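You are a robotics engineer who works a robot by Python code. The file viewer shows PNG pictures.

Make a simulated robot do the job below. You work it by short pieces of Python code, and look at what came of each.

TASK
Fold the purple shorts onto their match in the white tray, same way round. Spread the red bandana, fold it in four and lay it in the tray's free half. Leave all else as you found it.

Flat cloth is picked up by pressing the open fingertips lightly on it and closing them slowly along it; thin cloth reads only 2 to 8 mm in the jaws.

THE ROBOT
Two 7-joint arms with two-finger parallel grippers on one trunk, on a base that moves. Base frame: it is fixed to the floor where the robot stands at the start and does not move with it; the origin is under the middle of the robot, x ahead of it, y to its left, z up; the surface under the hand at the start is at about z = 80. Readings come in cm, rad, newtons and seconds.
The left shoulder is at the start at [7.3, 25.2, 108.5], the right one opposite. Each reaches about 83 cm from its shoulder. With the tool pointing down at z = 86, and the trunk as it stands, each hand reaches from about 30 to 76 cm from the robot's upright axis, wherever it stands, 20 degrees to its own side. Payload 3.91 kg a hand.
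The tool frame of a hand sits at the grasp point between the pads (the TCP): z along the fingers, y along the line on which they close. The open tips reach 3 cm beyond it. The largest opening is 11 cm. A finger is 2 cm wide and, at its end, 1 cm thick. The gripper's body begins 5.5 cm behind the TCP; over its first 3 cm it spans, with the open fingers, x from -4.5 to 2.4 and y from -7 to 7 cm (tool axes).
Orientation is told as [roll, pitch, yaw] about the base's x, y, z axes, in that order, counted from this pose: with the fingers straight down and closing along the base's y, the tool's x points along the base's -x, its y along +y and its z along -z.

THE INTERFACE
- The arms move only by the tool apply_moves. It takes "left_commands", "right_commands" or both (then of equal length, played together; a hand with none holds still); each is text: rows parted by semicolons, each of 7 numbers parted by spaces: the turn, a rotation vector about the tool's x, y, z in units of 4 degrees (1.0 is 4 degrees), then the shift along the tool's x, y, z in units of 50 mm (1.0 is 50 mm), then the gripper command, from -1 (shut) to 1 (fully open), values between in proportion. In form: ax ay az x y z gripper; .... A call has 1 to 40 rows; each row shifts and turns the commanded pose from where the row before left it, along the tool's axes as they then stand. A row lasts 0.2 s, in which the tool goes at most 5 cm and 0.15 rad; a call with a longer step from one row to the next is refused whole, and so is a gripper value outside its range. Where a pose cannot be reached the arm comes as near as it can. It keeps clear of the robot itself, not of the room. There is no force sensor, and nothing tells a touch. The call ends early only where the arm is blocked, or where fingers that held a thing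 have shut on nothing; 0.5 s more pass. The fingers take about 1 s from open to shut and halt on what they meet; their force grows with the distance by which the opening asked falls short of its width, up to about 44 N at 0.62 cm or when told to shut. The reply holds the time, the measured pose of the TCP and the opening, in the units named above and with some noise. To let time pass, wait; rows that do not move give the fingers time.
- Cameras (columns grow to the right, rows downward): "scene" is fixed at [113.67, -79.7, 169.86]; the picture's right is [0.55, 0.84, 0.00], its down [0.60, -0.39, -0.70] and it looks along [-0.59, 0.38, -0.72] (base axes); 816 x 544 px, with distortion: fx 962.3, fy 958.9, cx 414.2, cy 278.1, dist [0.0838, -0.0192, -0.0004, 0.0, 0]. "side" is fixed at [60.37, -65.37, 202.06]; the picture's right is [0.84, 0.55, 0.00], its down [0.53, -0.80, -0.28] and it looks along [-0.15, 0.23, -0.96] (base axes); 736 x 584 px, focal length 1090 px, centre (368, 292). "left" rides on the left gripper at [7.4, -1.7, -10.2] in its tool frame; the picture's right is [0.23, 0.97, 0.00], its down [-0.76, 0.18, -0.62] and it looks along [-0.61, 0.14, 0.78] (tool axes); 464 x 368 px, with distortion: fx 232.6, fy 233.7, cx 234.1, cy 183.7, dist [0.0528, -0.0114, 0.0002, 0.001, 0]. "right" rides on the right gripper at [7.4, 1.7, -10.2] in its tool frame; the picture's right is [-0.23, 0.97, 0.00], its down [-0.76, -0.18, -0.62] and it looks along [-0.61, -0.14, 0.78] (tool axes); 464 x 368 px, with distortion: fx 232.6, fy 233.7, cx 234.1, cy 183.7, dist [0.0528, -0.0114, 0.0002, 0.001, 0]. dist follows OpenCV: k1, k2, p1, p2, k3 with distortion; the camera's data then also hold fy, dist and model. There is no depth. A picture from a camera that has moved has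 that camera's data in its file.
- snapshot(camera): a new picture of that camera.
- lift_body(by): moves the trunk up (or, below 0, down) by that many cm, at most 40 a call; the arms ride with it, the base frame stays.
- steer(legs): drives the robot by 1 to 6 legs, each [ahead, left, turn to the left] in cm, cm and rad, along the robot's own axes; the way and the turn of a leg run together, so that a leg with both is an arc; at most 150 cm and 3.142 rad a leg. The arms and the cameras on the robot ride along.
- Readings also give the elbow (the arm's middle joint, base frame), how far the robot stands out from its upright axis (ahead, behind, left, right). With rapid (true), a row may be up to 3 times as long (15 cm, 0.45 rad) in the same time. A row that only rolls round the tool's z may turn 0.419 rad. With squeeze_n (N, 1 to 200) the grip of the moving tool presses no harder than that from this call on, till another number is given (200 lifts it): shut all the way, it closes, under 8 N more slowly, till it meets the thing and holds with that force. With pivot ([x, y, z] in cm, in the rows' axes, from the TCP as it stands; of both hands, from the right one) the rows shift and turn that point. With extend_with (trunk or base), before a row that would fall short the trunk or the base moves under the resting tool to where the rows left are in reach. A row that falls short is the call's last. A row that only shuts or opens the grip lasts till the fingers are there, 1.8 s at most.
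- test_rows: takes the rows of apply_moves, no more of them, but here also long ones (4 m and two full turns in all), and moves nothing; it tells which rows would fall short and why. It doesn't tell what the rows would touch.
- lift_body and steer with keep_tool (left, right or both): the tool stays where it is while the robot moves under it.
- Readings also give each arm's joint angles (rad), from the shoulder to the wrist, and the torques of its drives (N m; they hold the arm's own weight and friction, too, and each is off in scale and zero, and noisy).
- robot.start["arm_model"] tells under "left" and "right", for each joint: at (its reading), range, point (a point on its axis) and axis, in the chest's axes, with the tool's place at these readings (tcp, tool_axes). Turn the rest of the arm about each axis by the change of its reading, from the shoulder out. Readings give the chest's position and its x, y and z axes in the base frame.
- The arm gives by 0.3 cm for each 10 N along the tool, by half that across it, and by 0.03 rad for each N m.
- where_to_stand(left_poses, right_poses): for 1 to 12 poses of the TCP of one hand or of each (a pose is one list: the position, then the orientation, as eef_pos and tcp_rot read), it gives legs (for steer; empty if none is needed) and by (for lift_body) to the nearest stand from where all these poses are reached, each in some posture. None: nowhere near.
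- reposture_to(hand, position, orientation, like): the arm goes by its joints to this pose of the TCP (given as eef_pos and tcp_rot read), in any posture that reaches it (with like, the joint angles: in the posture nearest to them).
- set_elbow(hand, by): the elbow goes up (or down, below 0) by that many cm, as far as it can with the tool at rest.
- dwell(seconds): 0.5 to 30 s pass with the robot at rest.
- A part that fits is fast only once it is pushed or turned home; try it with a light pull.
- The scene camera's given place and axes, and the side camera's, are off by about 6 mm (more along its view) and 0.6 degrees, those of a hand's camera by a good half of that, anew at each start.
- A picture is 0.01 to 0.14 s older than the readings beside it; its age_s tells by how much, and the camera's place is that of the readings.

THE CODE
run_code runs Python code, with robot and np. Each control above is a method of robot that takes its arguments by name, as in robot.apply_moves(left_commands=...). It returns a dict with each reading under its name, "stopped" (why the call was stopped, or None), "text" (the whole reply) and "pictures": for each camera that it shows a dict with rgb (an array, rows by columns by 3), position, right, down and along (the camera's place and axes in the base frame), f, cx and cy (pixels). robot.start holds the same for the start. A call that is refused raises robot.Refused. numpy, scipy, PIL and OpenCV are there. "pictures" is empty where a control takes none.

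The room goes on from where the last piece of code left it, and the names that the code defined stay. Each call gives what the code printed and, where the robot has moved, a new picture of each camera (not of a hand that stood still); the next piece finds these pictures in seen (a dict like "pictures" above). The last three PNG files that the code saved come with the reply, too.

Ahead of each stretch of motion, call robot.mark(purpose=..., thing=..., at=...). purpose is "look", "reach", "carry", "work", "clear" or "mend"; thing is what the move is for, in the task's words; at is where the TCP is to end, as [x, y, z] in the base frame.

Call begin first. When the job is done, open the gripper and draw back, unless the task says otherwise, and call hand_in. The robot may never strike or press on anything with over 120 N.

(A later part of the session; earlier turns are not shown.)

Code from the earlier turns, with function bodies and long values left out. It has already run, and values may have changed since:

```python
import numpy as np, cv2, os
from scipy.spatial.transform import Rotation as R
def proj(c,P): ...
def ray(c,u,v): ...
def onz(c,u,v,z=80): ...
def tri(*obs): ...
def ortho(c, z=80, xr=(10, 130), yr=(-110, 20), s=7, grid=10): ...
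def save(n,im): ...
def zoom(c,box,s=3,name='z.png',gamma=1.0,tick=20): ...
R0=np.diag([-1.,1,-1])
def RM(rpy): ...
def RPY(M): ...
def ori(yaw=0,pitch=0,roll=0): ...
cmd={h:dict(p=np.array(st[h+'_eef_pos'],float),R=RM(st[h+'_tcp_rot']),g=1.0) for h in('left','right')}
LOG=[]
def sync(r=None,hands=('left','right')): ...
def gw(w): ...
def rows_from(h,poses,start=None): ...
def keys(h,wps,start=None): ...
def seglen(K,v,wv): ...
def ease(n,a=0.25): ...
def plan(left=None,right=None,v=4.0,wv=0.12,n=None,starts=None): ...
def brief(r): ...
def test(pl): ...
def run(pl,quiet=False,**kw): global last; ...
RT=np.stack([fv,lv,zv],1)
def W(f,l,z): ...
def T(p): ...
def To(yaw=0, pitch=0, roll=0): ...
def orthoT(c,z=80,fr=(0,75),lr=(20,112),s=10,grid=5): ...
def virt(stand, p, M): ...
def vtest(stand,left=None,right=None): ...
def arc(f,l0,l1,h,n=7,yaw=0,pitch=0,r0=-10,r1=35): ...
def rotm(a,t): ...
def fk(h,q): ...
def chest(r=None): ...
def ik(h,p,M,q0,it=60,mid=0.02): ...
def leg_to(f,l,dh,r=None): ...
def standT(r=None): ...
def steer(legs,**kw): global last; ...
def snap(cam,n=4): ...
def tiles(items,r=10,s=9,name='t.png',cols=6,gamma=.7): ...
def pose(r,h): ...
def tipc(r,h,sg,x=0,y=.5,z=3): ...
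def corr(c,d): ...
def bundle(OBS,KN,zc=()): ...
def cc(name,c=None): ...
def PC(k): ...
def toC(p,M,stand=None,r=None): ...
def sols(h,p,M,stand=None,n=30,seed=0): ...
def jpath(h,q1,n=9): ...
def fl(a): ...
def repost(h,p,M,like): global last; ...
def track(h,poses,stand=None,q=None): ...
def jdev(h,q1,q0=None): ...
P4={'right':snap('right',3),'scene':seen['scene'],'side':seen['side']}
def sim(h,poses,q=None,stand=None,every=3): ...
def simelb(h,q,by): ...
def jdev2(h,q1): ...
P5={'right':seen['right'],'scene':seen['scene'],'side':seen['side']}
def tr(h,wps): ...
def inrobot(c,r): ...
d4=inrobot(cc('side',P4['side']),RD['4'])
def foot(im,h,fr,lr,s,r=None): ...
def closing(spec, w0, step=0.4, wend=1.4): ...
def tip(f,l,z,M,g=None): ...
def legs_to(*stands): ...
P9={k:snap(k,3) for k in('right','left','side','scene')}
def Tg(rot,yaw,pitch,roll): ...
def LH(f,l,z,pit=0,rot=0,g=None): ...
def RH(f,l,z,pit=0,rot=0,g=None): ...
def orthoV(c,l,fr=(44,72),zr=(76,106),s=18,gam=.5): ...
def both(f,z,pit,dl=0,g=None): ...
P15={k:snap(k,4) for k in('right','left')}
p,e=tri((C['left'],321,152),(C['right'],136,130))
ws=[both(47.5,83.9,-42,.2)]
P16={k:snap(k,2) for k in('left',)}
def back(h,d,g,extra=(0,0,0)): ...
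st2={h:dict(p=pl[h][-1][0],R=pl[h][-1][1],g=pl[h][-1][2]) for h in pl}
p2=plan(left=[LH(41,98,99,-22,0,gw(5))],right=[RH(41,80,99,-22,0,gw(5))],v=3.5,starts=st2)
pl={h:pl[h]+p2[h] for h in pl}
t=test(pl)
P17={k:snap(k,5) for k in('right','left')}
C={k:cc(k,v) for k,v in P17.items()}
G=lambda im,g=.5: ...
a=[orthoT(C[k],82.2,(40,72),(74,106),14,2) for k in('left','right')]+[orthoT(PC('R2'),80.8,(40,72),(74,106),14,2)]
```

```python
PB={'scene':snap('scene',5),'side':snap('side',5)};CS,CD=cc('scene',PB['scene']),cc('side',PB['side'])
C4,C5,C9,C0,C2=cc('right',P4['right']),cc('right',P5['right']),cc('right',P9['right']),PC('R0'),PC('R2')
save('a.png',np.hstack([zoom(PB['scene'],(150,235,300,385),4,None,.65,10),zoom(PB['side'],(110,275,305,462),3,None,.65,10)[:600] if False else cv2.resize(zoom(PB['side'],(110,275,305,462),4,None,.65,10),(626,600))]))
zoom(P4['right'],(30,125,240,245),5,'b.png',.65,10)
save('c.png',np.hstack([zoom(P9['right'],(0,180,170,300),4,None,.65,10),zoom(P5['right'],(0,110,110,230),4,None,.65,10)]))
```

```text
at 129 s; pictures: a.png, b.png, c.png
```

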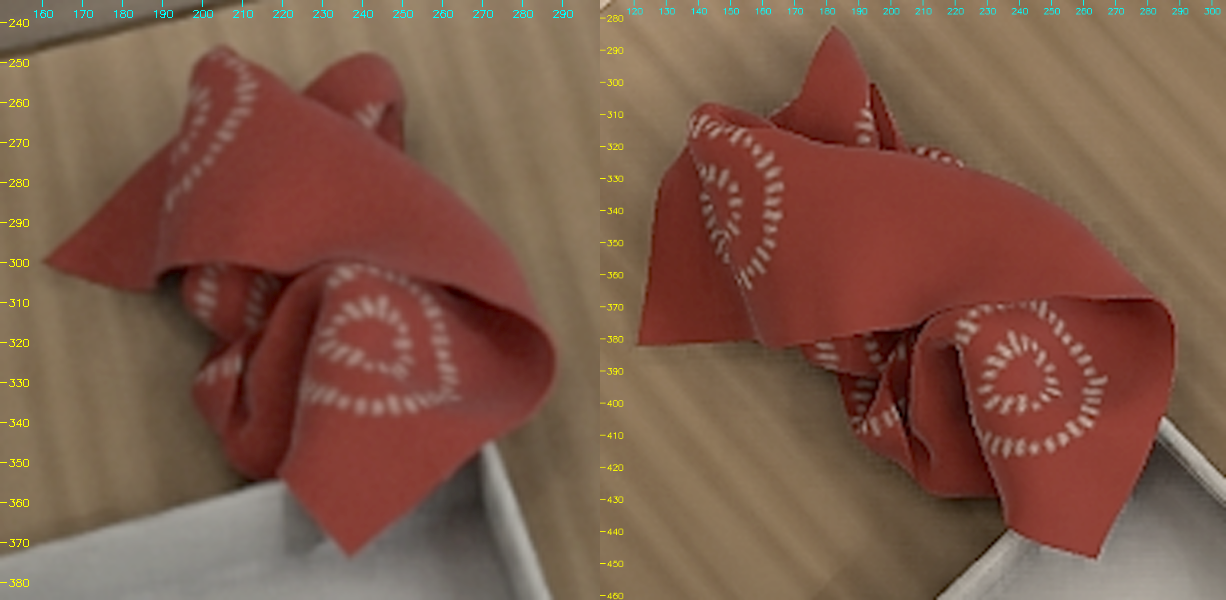

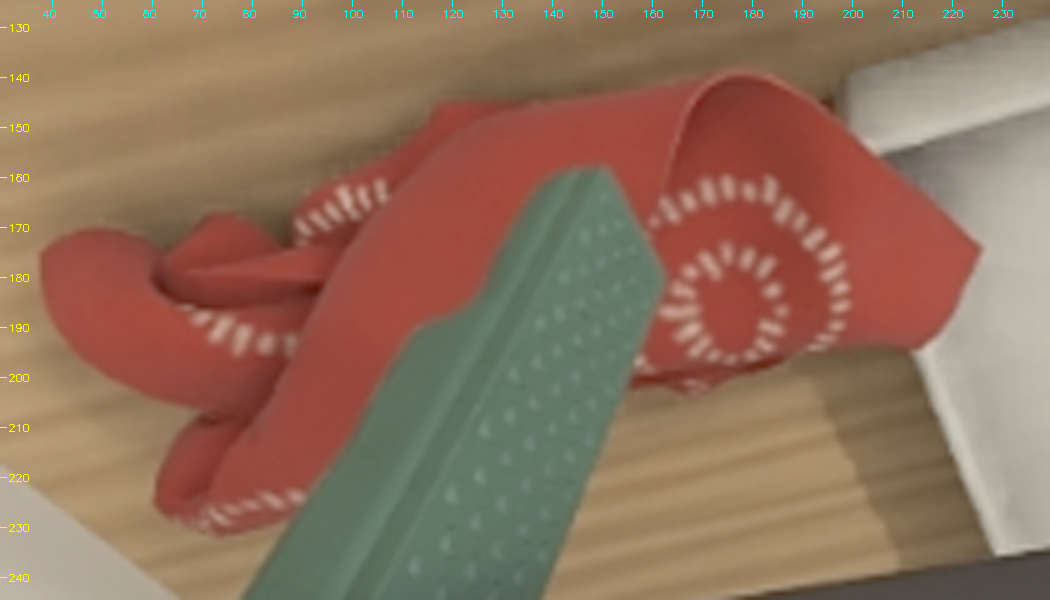

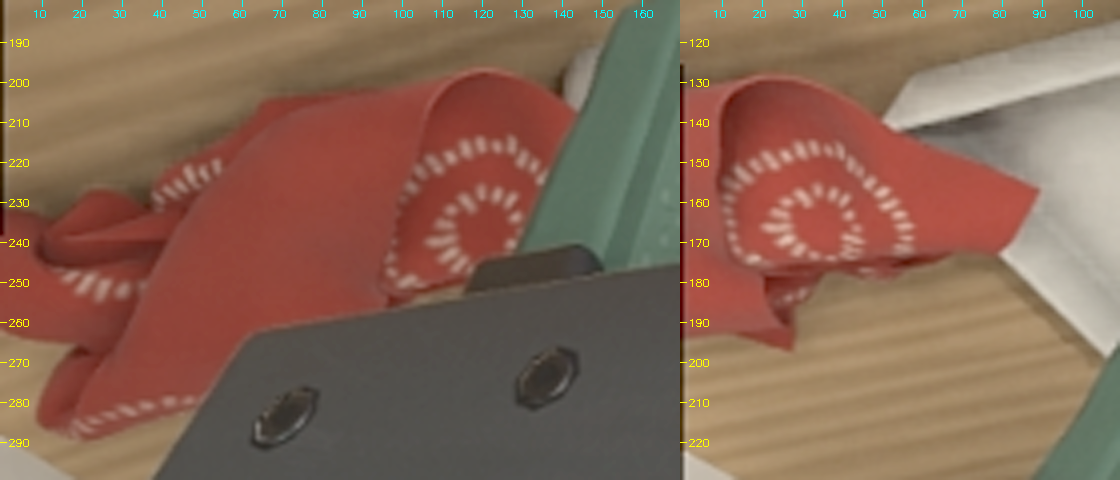

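```python
def dens(pl,n=12):
    pl=np.array(pl,float);return np.vstack([np.linspace(a,b,n,endpoint=False) for a,b in zip(pl,pl[1:])]+[pl[-1:]])
def along_ray(c,uv,others,zr=(79,92)):
    zs=np.arange(*zr,.05);Pz=np.array([onz(c,*uv,z) for z in zs[[0,-1]]]);Pz=Pz[0]+(zs-zs[0])[:,None]/(zs[-1]-zs[0])*(Pz[1]-Pz[0])
    e=sum(np.linalg.norm(proj(o,Pz)[:,None]-dens(pl)[None],axis=2).min(1)**2 for o,pl in others)
    i=e.argmin();return T(Pz[i]),np.sqrt(e[i])
eS=[(160,300),(175,305),(188,307),(190,302),(205,300),(222,303),(238,299),(258,305),(278,312),(286,319),(288,327),(283,338),(270,346),(237,373.5)]
eR0=[(99,17),(118,32),(133,45),(134,66),(150,83),(172,101),(195,115),(213,130),(229,139),(211,155),(200,159)]
eR4=[(160,178),(163,160),(168,145),(178,139),(192,143),(205,155),(226,174)]
E=[]
for uv in[(121,382),(140,381),(157,380),(163,383),(180,380),(205,376),(225,369),(255,367),(278,367),(287,373),(288,385),(284,402),(275,424),(264,449)]:
    p,e=along_ray(CD,uv,[(CS,eS),(C0,eR0)] if uv[1]<384 else [(CS,eS),(C4,eR4)]);E.append(p);print(uv,p.round(1),round(e,1))
print('len',np.linalg.norm(np.diff(E,axis=0),axis=1).sum())
for n,o in[('B',((CS,237,373.5),(CD,264,449),(C4,226,174),(C5,89,157))),('B2',((CS,219,353),(CD,236,440),(C4,213,194),(C5,80,173))),('medB',((CS,240,320),(CD,239,391),(C4,175,186),(C5,32,165))),('A',((CS,160,300),(CD,121,382),(C0,99.2,17.5),(C5,28,197))),('peak',((CS,204,246),(CD,141,307),(C4,68,229))),('A2',((CS,194,268),(CD,129,330)))]:
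    p,e=tri(*o);print(n,T(p).round(1),np.round(e,2))
save('o1.png',G(np.hstack([orthoT(CD,80.3,(38,60),(28,58),20,2),orthoT(CD,83.3,(38,60),(28,58),20,2)]),.7))
```

```text
(121, 382) [54.8 36.7 80.2] 1.9
(140, 381) [53.3 38.  80. ] 2.0
(157, 380) [51.8 39.5 80.6] 1.3
(163, 383) [51.6 40.6 82.2] 1.0
(180, 380) [50.  42.1 83.8] 2.2
(205, 376) [47.8 43.9 84.3] 3.3
(225, 369) [45.7 45.  85.2] 2.3
(255, 367) [43.3 47.2 85.2] 3.0
(278, 367) [41.5 48.9 84.7] 2.7
(287, 373) [41.1 49.8 83.6] 1.1
(288, 385) [41.9 50.7 82.9] 0.5
(284, 402) [43.6 51.8 82.9] 0.7
(275, 424) [45.9 52.8 82.5] 0.6
(264, 449) [48.6 53.8 81.8] 0.9
len 30.530072547960753
B [48.6 53.8 81.9] [0.08 0.07 0.07 0.12]
B2 [50.1 51.3 83.4] [0.13 0.14 0.09 0.19]
medB [46.3 47.7 84.3] [0.19 0.07 0.09 0.21]
A [54.9 36.8 80.1] [0.07 0.12 0.06 0.02]
peak [47.8 33.5 84.6] [0.1  0.41 0.34]
A2 [49.9 32.9 80.5] [0.27 0.27]
at 129 s; pictures: o1.png
```

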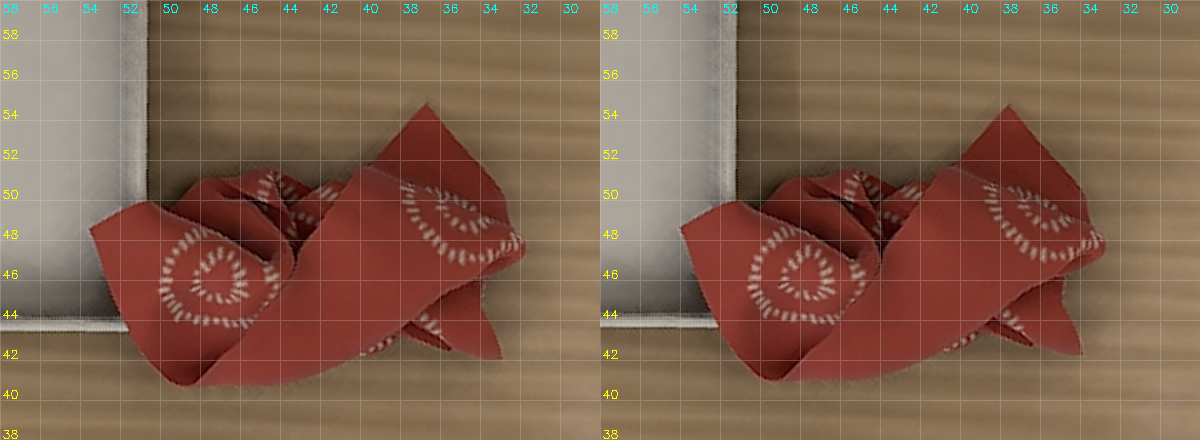

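```python
for uv in[(635,226),(682,223),(692,322),(660,322)]: print(onz(d4,*uv,2).round(1))
print('leg foot',[T(onz(PC('L0'),*uv,0)).round(1) for uv in[(188,17),(190,22),(181,13)]],'leg top',[T(onz(PC('L0'),*uv,76)).round(1) for uv in[(110,48),(122,62)]])
def rel(pt,sb):
    d=np.array(pt)-np.array(sb[:2]);a=np.radians(sb[2]);return np.array([d[0]*np.cos(a)+d[1]*np.sin(a),-d[0]*np.sin(a)+d[1]*np.cos(a)]).round(1)
print('at scanner stop',rel((7.6,49.5),(-20.77,54.72,49.4)),'passed',rel((7.6,49.5),(-24.3,52.5,47)),'plan',rel((7.6,49.5),(-14,60,7)))
def ax(yaw,tilt):
    # closing axis kept level; tilt>0 leans the wrist toward the camera side
    return RT@R.from_euler('z',yaw,degrees=True).as_matrix()@R.from_euler('y',-tilt,degrees=True).as_matrix()@R0
MA=ax(148,-6);MB=ax(-90,22)
print(T(MA[:,2]).round(2),T(MB[:,2]).round(2))
Rw=[tip(50,38,93,MA),tip(52.2,36.2,79.9,MA),tip(50,37,95,MA)];Lw=[tip(46,55,95,MB),tip(47.3,51.4,83.6,MB),tip(46,53,97,MB)]
for sb in[(-14,60,7),(-15,60,7),(-14,58,8),(-15,61,6)]:
    print(sb,vtest(sb,left=[w[:2] for w in Lw],right=[w[:2] for w in Rw])[:300]);track('right',[Rw[1][:2]],sb);track('left',[Lw[1][:2]],sb)
```

```text
[-8.3  5.6  2. ]
[-9.1 14.8  2. ]
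[10.6 15.7  2. ]
[10.8  9.7  2. ]
leg foot [array([ 8.8, 50.2,  0. ]), array([ 7.6, 51.3,  0. ]), array([11.6, 50.2,  0. ])] leg top [array([ 8.1, 48.6, 76. ]), array([ 6.4, 49.6, 76. ])]
at scanner stop [ 14.5 -24.9] passed [ 19.6 -25.4] plan [ 20.2 -13.1]
[ 0.09 -0.06 -0.99] [ 0.   -0.37 -0.93]
(-14, 60, 7) every row is in reach
   [51.9 36.4 82.9] [-0.83  2.48  1.01  1.33  1.74 -1.16 -1.85] err 0.00
   [47.3 52.5 86.4] [ 1.95 -0.28 -1.34  0.59  1.55 -1.34 -0.87] err 0.00
(-15, 60, 7) left hand would fall short: row 2, 3 (row 2: the arm would meet the robot's body; short by 2.9 cm and 0.0 rad; another posture of the arm reaches the last pose; with extend_with the robot looks for a place from which the rows are in reach)
   [51.9 36.4 82.9] [-0.85  2.5   1.02  1.27  1.75 -1.17 -1.89] err 0.00
   [47.3 52.5 86.4] [ 1.97 -0.36 -1.3   0.41  1.54 -1.35 -0.97] err 0.07
(-14, 58, 8) every row is in reach
   [51.9 36.4 82.9] [-0.83  2.49  1.01  1.35  1.73 -1.17 -1.81] err 0.00
   [47.3 52.5 86.4] [ 1.95 -0.24 -1.34  0.65  1.55 -1.35 -0.87] err 0.00
(-15, 61, 6) left hand would fall short: row 2, 3 (row 2: the arm would meet the robot's body; short by 2.6 cm and 0.0 rad; another posture of the arm reaches the last pose; with extend_with the robot looks for a place from which the rows are in reach)
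   [51.9 36.4 82.9] [-0.86  2.51  1.03  1.25  1.75 -1.18 -1.91] err 0.00
   [47.3 52.5 86.4] [ 1.97 -0.36 -1.3   0.42  1.54 -1.35 -0.95] err 0.00
at 129 s; pictures: scene, side
```

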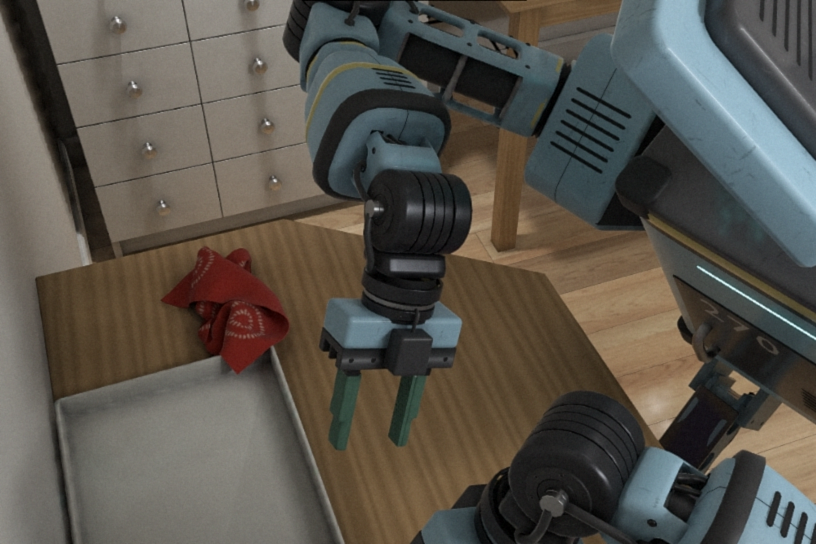

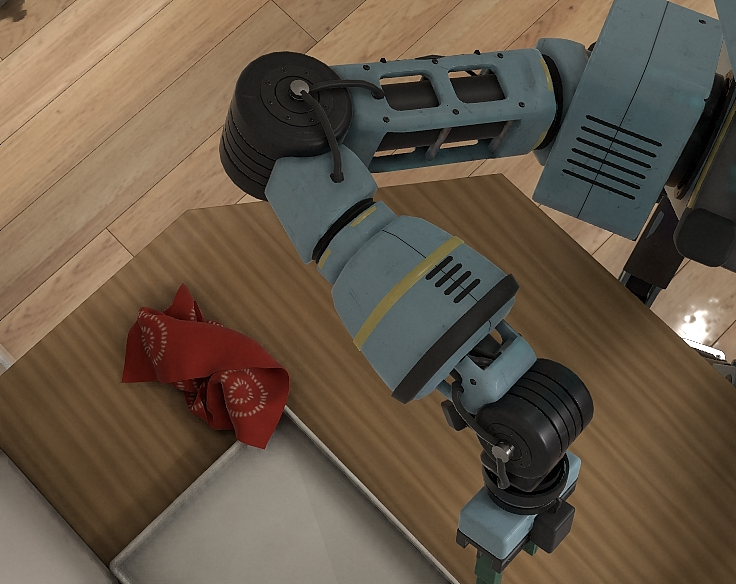

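```python
robot.mark(purpose='reach',thing='red bandana, two neighbouring corners',at=fl(Rw[1][0]))
r=steer(legs_to((-14.5,73,8),(-14,58,8)))
if r['stopped']: print(r['stopped'])
```

```text
t 132.1 stopped: stopped in leg 2: the robot was blocked (the scanner: something stands in the base's way); the commanded pose is now the measured one base [74.01, -1.04, -1.638] chest [73.64, -6.54, 109.33]
  left [68.62, -57.1, 101.84] [ 22.3  -5.3 152.1] w 5.02 err [0. 0. 0.] q [2.197, 0.257, -1.354, 1.553, 1.408, -1.494, -0.679] elb [102.1, -43.01, 111.79]
  right [51.23, -48.78, 101.68] [-23.4 -18.6 -17.9] w 4.98 err [0. 0. 0.] q [-0.478, 2.196, 1.264, 2.19, 1.52, -1.166, 0.021] elb [21.9, -23.9, 118.9]
(array([-14.37,  72.61]), np.float64(8.15)) [array([ 41.59,  78.99, 101.84]), array([ 37.06,  60.25, 101.68])]
stopped in leg 2: the robot was blocked (the scanner: something stands in the base's way); the commanded pose is now the measured one
at 132 s; pictures: scene, right, left, side
```

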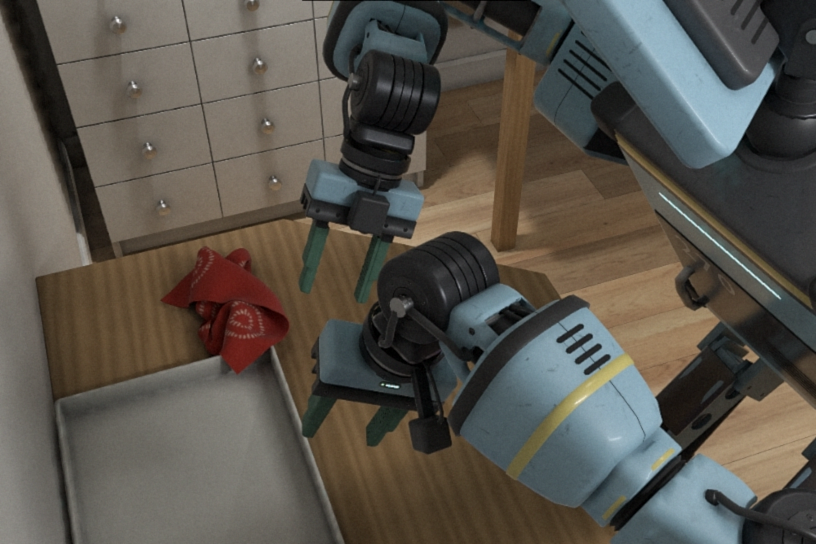

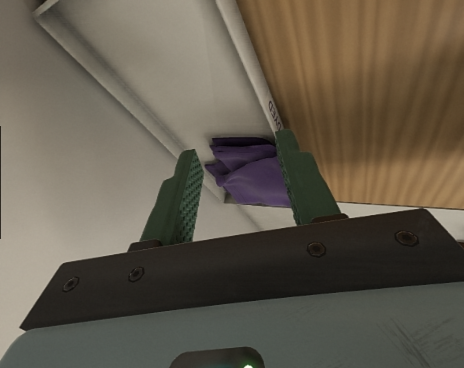

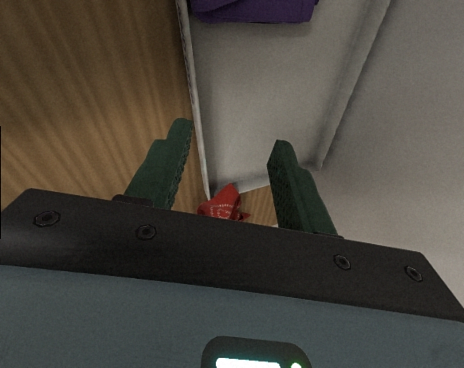

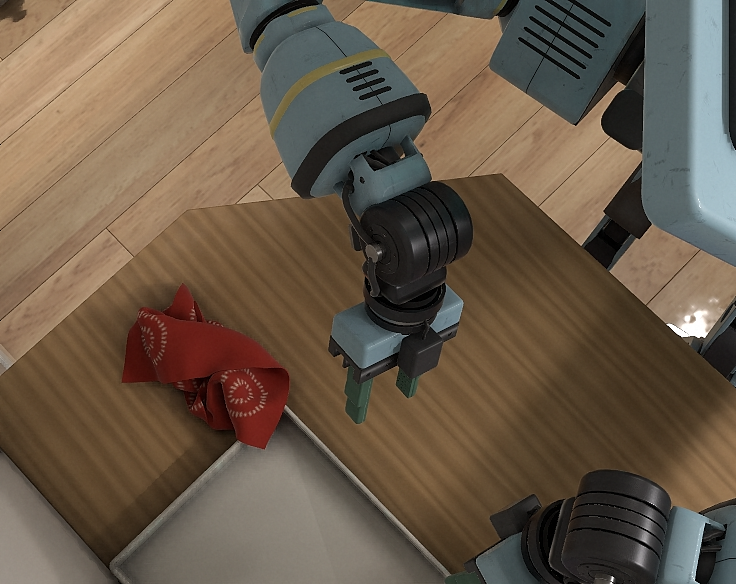

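```python
MA=ax(148,0);g0=gw(4.0)
pl=plan(right=[tip(49,41,95,ax(135,3),g0),tip(52.6,36.2,89,MA,g0),tip(52.4,36.2,82.5,MA,g0)],v=3.5);t=test(pl)
MA2=Tg(0,110,-48,18)
print(T(MA2[:,2]).round(2))
for sb in[(-16.8,72,-13),(-16.8,72,-11),(-17,70,-10)]:
    print(sb,vtest(sb,right=[tip(47,37,90,MA2)[:2]]*2,left=[tip(46,55,95,ax(-90,28))[:2],tip(47.3,51.4,83.6,ax(-90,28))[:2]])[:300]);track('right',[tip(47,37,90,MA2)[:2]],sb);track('left',[tip(47.3,51.4,83.6,ax(-90,28))[:2]],sb)
if 'every row' in t['text']:
    robot.mark(purpose='reach',thing='red bandana, corner on the table',at=fl(tip(52.4,36.2,79.8,MA)[0]))
    r=run(pl)
    P18=snap('right',3);im=orthoT(cc('right',P18),80.1,(45,60),(28,45),40,1);foot(im,'right',(45,60),(28,45),40);save('o1.png',G(im,.7))
```

```text
every row is in reach
[ 0.71  0.31 -0.64]
(-16.8, 72, -13) every row is in reach
   [44.9 36.1 91.9] [-0.73  2.38  0.99  1.57  1.65 -0.33 -1.47] err 0.00
   [47.3 52.8 86.2] [ 1.89  0.01 -1.24  0.78  1.48 -1.24 -0.66] err 0.00
(-16.8, 72, -11) every row is in reach
   [44.9 36.1 91.9] [-0.69  2.33  0.93  1.61  1.62 -0.31 -1.42] err 0.00
   [47.3 52.8 86.2] [ 1.91 -0.07 -1.24  0.68  1.49 -1.24 -0.72] err 0.00
(-17, 70, -10) every row is in reach
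   [44.9 36.1 91.9] [-0.67  2.34  0.91  1.65  1.47 -0.31 -1.24] err 0.00
   [47.3 52.8 86.2] [ 1.9  -0.04 -1.24  0.73  1.49 -1.25 -0.72] err 0.00
t 136.0 stopped: None base [74.01, -1.04, -1.638] chest [73.66, -6.52, 109.45]
  left [68.62, -57.11, 101.83] [ 22.3  -5.3 152.1] w 5.02 err [ 0.   -0.01 -0.01] q [2.196, 0.257, -1.356, 1.553, 1.407, -1.492, -0.679] elb [102.1, -43.01, 111.89]
  right [24.47, -58.76, 85.54] [ 0.1 -0.1 45.9] w 4.08 err [-0.04  0.02  0.04] q [-0.892, 2.276, 1.171, 1.108, 1.785, -1.356, -2.236] elb [23.28, -28.61, 110.61]
at 136 s; pictures: scene, right, side, o1.png
```

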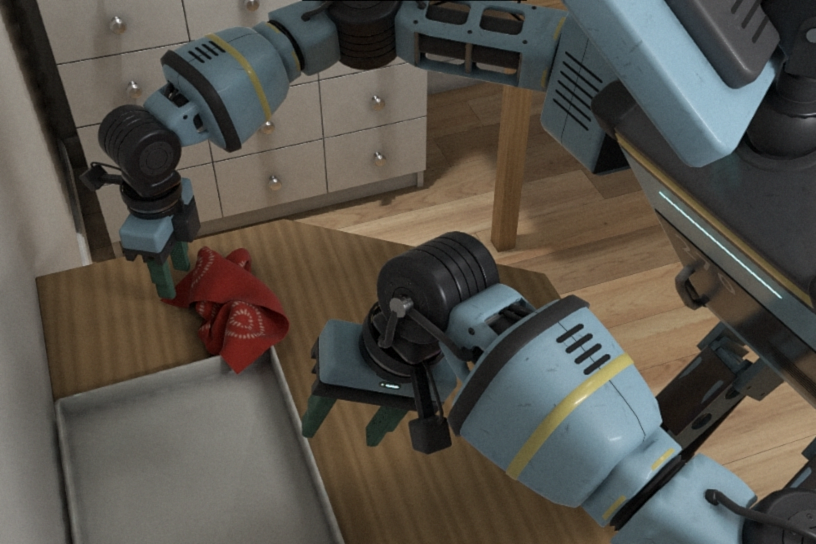

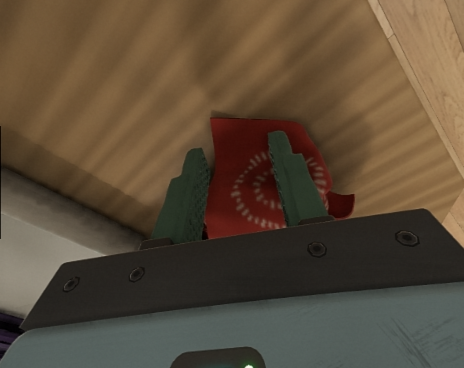

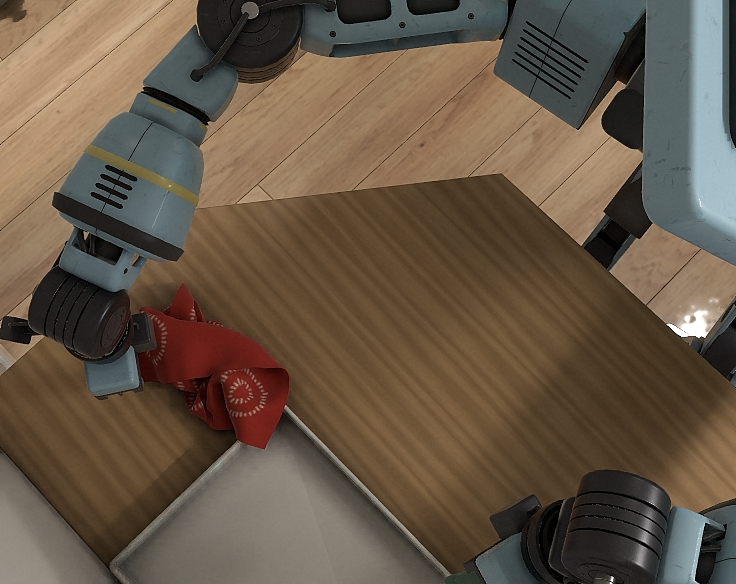

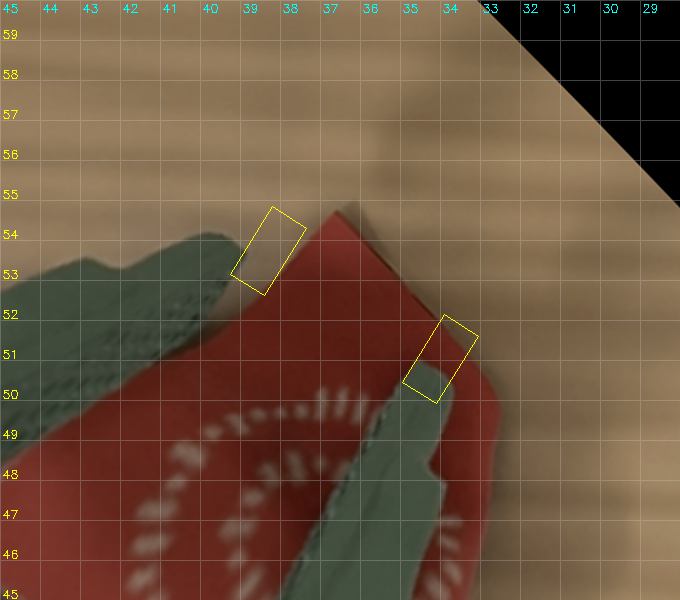

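```python
r=run(plan(right=[tip(51.9,35.8,81,MA),tip(51.9,35.8,79.6,MA)],v=.9))
ez=r['right_eef_pos'][2]-cmd['right']['p'][2];print('give',ez,r['right_joint torques'])
if .15<ez<.8:
    robot.mark(purpose='work',thing='red bandana, pinch the corner',at=fl(cmd['right']['p']))
    r=run(closing({'right':((0,0,max(0,ez-.4)),(0,0,-.05))},4.0,0.33,1.3),squeeze_n=20)
    P19=snap('right',3);zoom(P19,(170,90,340,250),5,'a.png',.6)
```

```text
t 137.7 stopped: None base [74.02, -1.04, -1.638] chest [73.7, -6.48, 109.44]
  left [68.68, -57.05, 101.82] [ 22.3  -5.3 152.1] w 5.02 err [ 0.06  0.05 -0.02] q [2.196, 0.257, -1.356, 1.553, 1.407, -1.492, -0.679] elb [102.1, -43.01, 111.89]
  right [24.27, -58.21, 83.12] [ 0.3  0.3 45.8] w 3.97 err [ 0.04 -0.    0.52] q [-0.929, 2.265, 1.155, 1.124, 1.775, -1.302, -2.229] elb [23.11, -28.4, 109.6]
give 0.5200000000000102 [11.49, 1.72, 4.99, -2.07, 0.24, 0.21, -0.01]
t 141.0 stopped: None base [74.01, -1.04, -1.638] chest [73.67, -6.51, 109.43]
  left [68.65, -57.07, 101.83] [ 22.3  -5.3 152.1] w 5.02 err [ 0.03  0.03 -0.01] q [2.196, 0.257, -1.356, 1.553, 1.407, -1.492, -0.679] elb [102.1, -43.01, 111.89]
  right [24.26, -58.21, 83.13] [-0.2  0.5 46. ] w 0.29 err [ 0.03 -0.    0.46] q [-0.925, 2.258, 1.155, 1.134, 1.773, -1.293, -2.229] elb [22.88, -28.2, 109.7]
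at 141 s; pictures: scene, right, side, a.png
```

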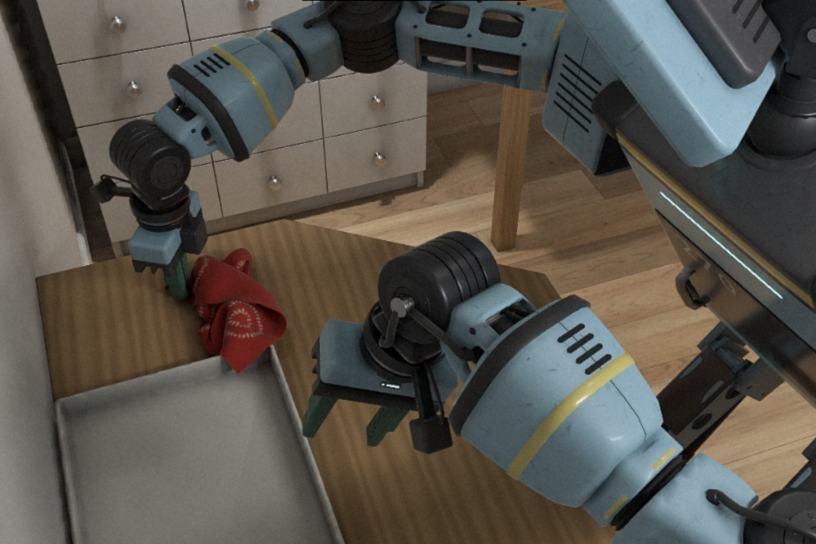

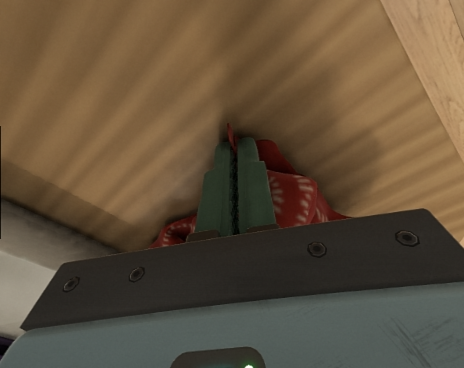

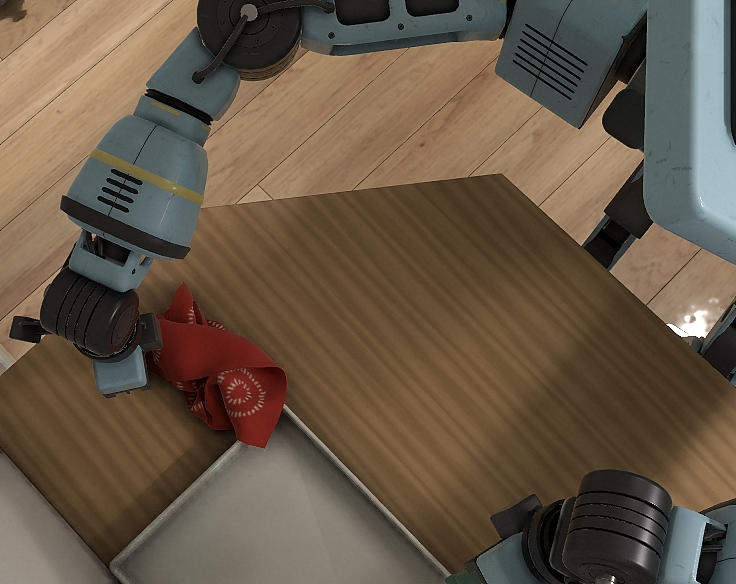

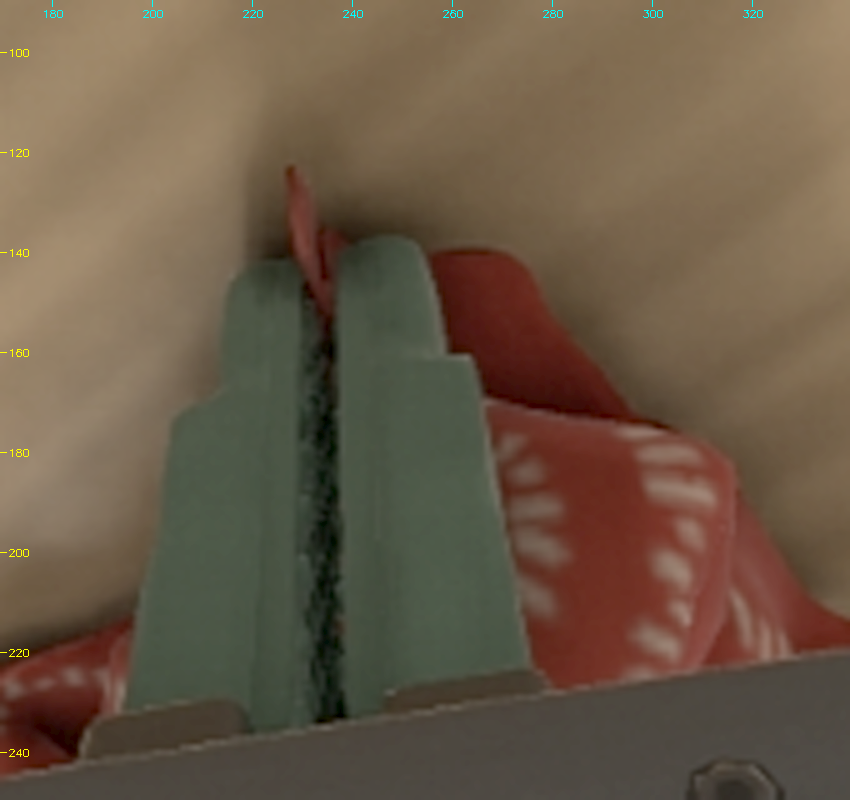

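```python
MA2=Tg(0,115,-40,16);sb=(-17.2,71,-11)
track('right',[tip(48,38,88,MA2)[:2]],sb)
pl=plan(right=[tip(51.2,36.4,83.5,ax(145,-3)),tip(48,38,88,MA2)],v=2.0,wv=.11);t=test(pl)
if 'every row' in t['text']:
    robot.mark(purpose='carry',thing='red bandana, first corner',at=fl(tip(48,38,88,MA2)[0]))
    r=run(pl)
    if not r['stopped']:
        robot.mark(purpose='reach',thing='red bandana, corner on the tray rim',at=fl(tip(47.3,51.4,83.6,ax(-90,26))[0]))
        r=steer(legs_to((-17.2,72.6,5),sb),keep_tool='right')
        if r['stopped']: print(r['stopped'])
```

```text
[46.1 37.2 90.2] [-0.78  2.43  1.04  1.49  1.7  -0.49 -1.53] err 0.00
every row is in reach
t 143.7 stopped: None base [74.02, -1.04, -1.638] chest [73.65, -6.51, 109.33]
  left [68.61, -57.1, 101.84] [ 22.3  -5.3 152.1] w 5.02 err [-0.01  0.    0.  ] q [2.197, 0.257, -1.354, 1.553, 1.408, -1.494, -0.679] elb [102.09, -43.0, 111.78]
  right [26.68, -52.77, 90.27] [-42.4   4.5  17.3] w 0.27 err [-0.09  0.1   0.06] q [-0.792, 1.681, 1.19, 1.916, 1.368, -0.7, -1.424] elb [15.28, -10.89, 108.71]
t 147.6 stopped: None base [73.18, 2.28, -1.965] chest [70.87, -2.97, 109.48]
  left [49.77, -49.24, 101.83] [ 22.3  -5.3 133.2] w 5.02 err [0. 0. 0.] q [2.196, 0.257, -1.356, 1.553, 1.407, -1.492, -0.679] elb [86.01, -46.6, 111.92]
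  right [27.16, -53.11, 90.24] [-42.4   4.7  17.3] w 0.27 err [0. 0. 0.] q [-0.906, 2.391, 1.246, 1.492, 1.557, -0.606, -1.508] elb [17.8, -11.09, 110.79]
(array([-17.45,  71.11]), np.float64(-10.59)) [array([ 37.82,  58.92, 101.83]), array([46.3 , 37.61, 90.24])]
at 148 s; pictures: scene, right, left, side
```

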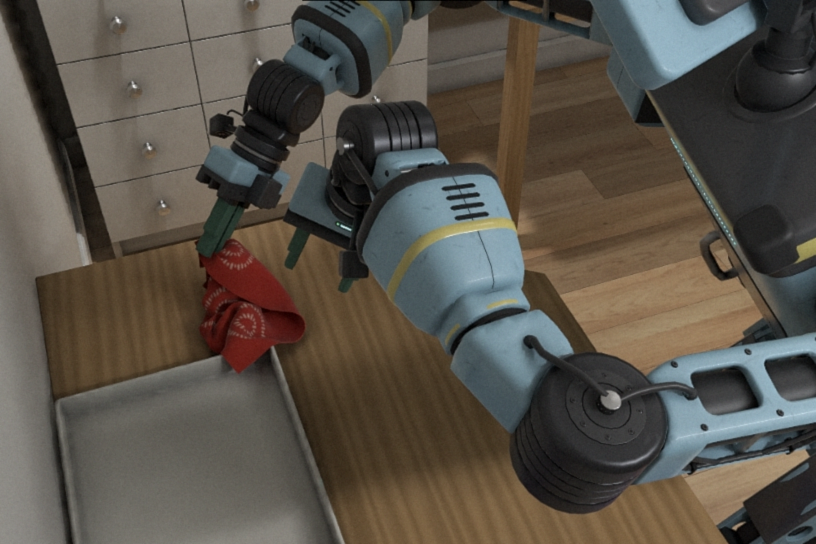

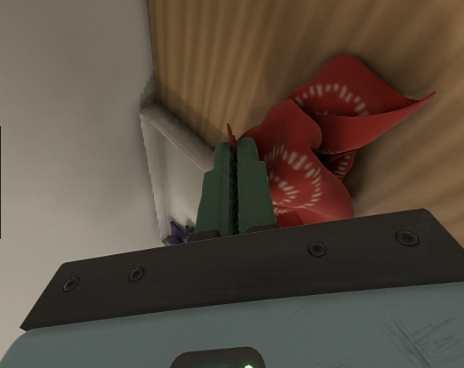

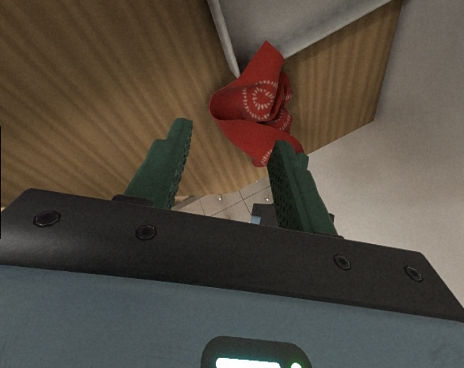

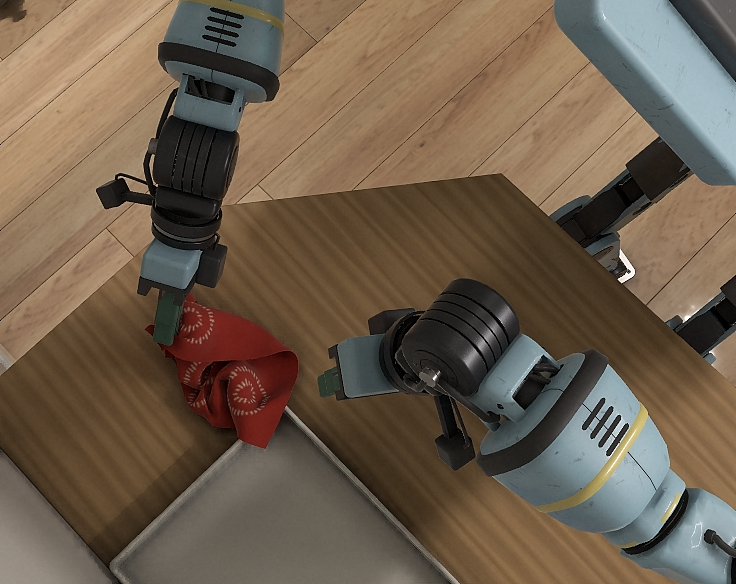

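```python
PL20=snap('left',2)
MB=ax(-90,24);g0=gw(4.4)
pl=plan(left=[tip(46.5,52.5,92,MB,g0),tip(47.2,51.2,86.2,MB,g0)],v=3.0);t=test(pl)
print(tr('left',[tip(47.2,51.2,86.2,MB)[:2],tip(47.2,50.9,83.5,MB)[:2]]))
if 'every row' in t['text']:
    r=run(pl)
    P20=snap('left',4);c=cc('left',P20);im=orthoT(c,83.5,(40,55),(44,60),40,1);foot(im,'left',(40,55),(44,60),40);save('o1.png',G(im,.6))
    zoom(P20,(140,40,330,220),5,'a.png',.55,10)
```

```text
every row is in reach
every row is in reach
t 150.0 stopped: None base [73.17, 2.28, -1.965] chest [70.85, -2.96, 109.48]
  left [41.52, -57.05, 88.94] [  0.  -24.2 167.9] w 4.43 err [ 0.06  0.02 -0.  ] q [1.974, -0.11, -1.253, 0.614, 1.496, -1.326, -0.721] elb [74.89, -41.81, 104.89]
  right [27.16, -53.1, 90.25] [-42.4   4.7  17.3] w 0.27 err [0.   0.01 0.01] q [-0.904, 2.391, 1.246, 1.494, 1.555, -0.606, -1.506] elb [17.8, -11.09, 110.79]
at 150 s; pictures: scene, left, side, o1.png, a.png
```

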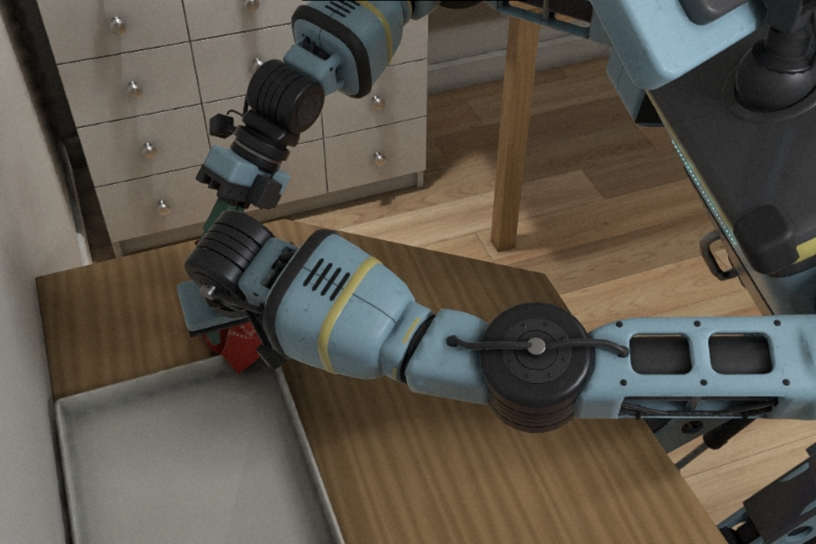

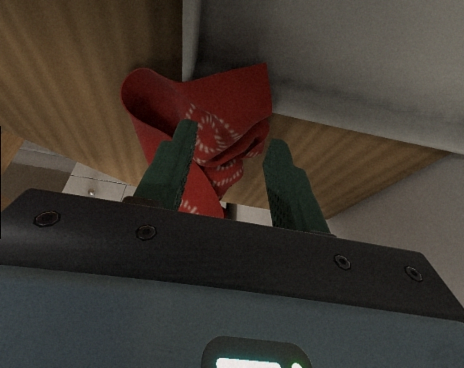

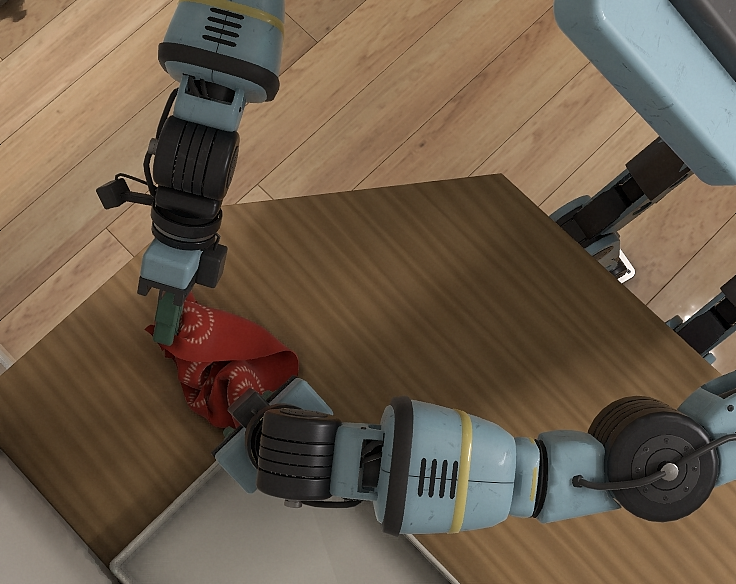

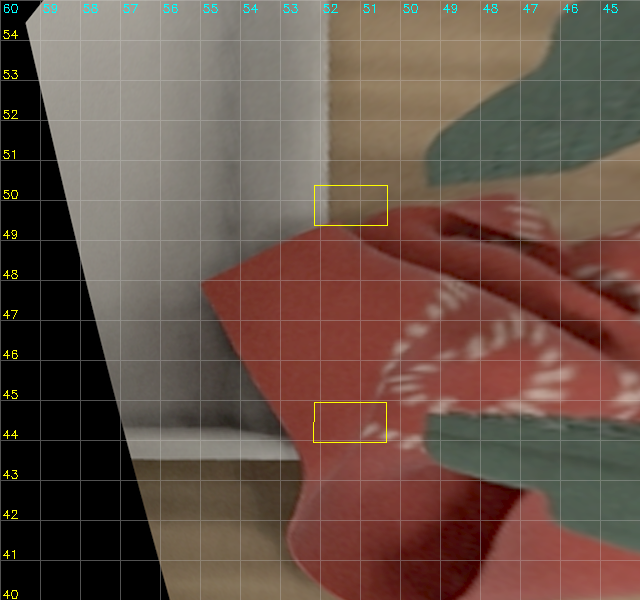

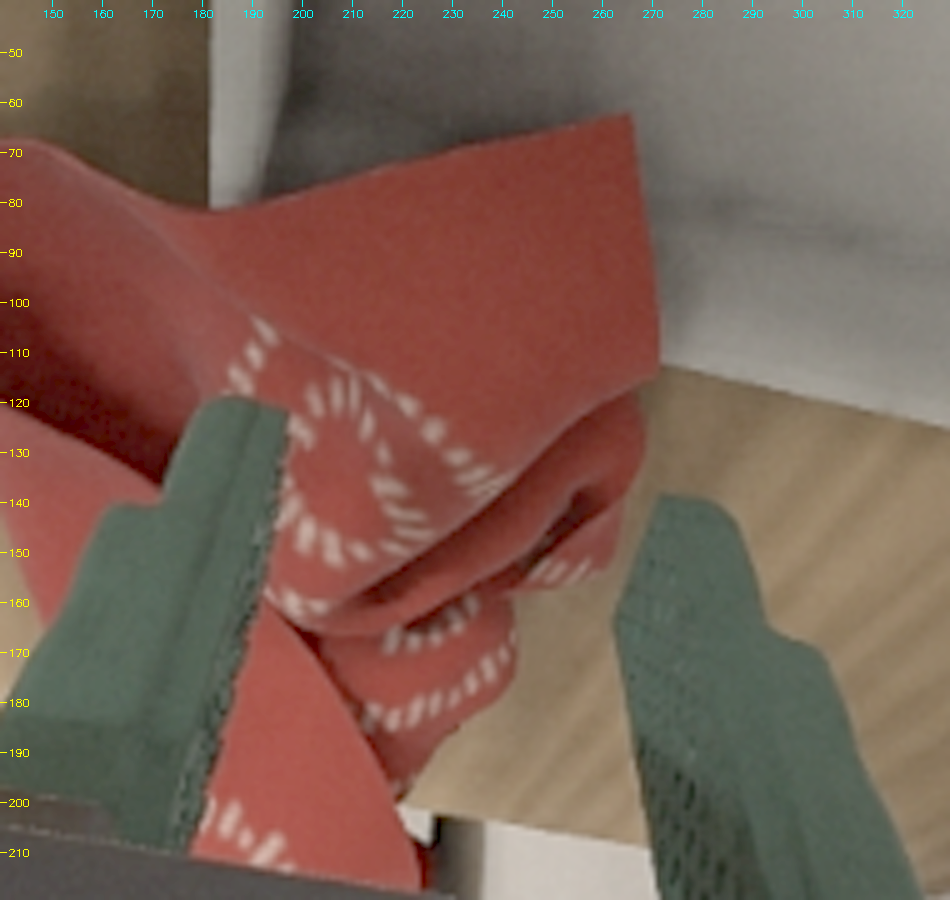

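```python
c0=cc('left',PL20);c=cc('left',P20)
print('B',T(tri((c0,266,40),(c,266,62.5))[0]).round(2),'B2',T(tri((c0,284,59),(c,271.5,115))[0]).round(2))
g0=gw(4.0)
r=run(plan(left=[tip(46.7,50.95,84.9,MB,g0),tip(46.7,50.9,83.55,MB,g0)],v=.8))
ez=r['left_eef_pos'][2]-cmd['left']['p'][2];print('give',ez,r['left_joint torques'],LOG[-2]['left_joint torques'])
P21=snap('left',3);zoom(P21,(140,60,330,220),5,'a.png',.55,10)
```

```text
B [48.3  53.74 81.6 ] B2 [49.44 51.64 83.53]
t 151.6 stopped: None base [73.17, 2.29, -1.965] chest [70.87, -2.92, 109.54]
  left [41.31, -56.45, 86.44] [  0.  -24.2 167.9] w 3.82 err [0.04 0.07 0.15] q [1.946, -0.106, -1.319, 0.627, 1.534, -1.269, -0.717] elb [75.12, -41.7, 104.01]
  right [27.17, -53.08, 90.29] [-42.4   4.7  17.3] w 0.27 err [0.01 0.03 0.05] q [-0.906, 2.393, 1.246, 1.492, 1.555, -0.606, -1.506] elb [17.91, -11.08, 110.9]
give 0.14936362707219075 [17.51, -0.63, 3.11, 0.88, -0.08, 0.18, 0.01] [19.4, 0.44, 3.86, 2.11, 0.03, 0.18, 0.09]
at 152 s; pictures: scene, left, side, a.png
```

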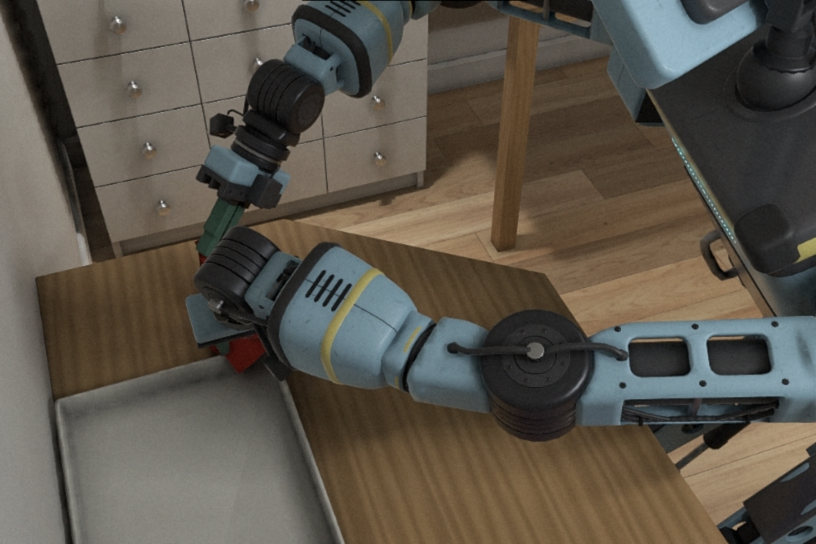

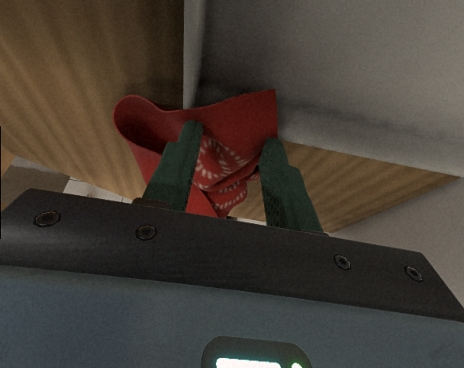

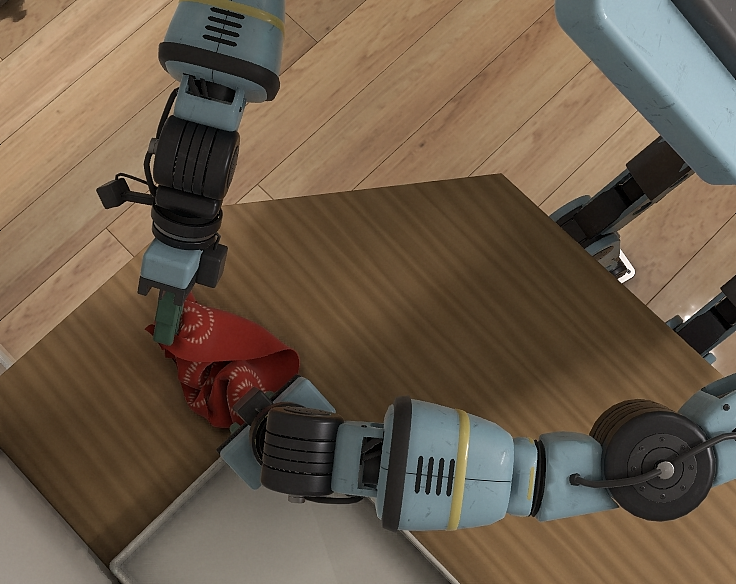

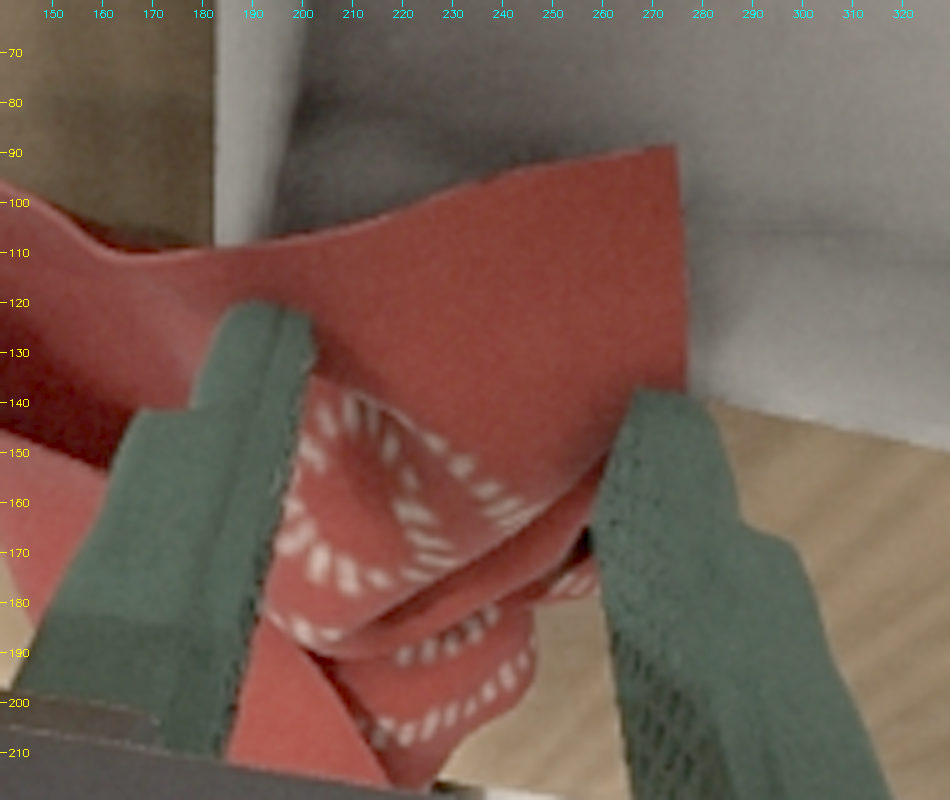

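```python
robot.mark(purpose='work',thing='red bandana, pinch the second corner',at=fl(cmd['left']['p']))
r=run(closing({'left':((0,0,-.1),(0,0,-.05))},3.82,0.33,1.3),squeeze_n=20)
P22=snap('left',3);zoom(P22,(140,60,330,220),5,'a.png',.55,10)
```

```text
t 155.9 stopped: None base [73.17, 2.29, -1.965] chest [70.87, -2.9, 109.54]
  left [41.23, -56.48, 86.46] [  0.2 -23.9 167.8] w 0.23 err [-0.04  0.04  0.32] q [1.948, -0.112, -1.319, 0.621, 1.527, -1.271, -0.717] elb [74.89, -41.68, 103.99]
  right [27.16, -53.05, 90.26] [-42.4   4.7  17.3] w 0.27 err [0.   0.06 0.02] q [-0.906, 2.393, 1.246, 1.492, 1.555, -0.606, -1.506] elb [17.91, -11.08, 110.9]
at 156 s; pictures: scene, left, side, a.png
```

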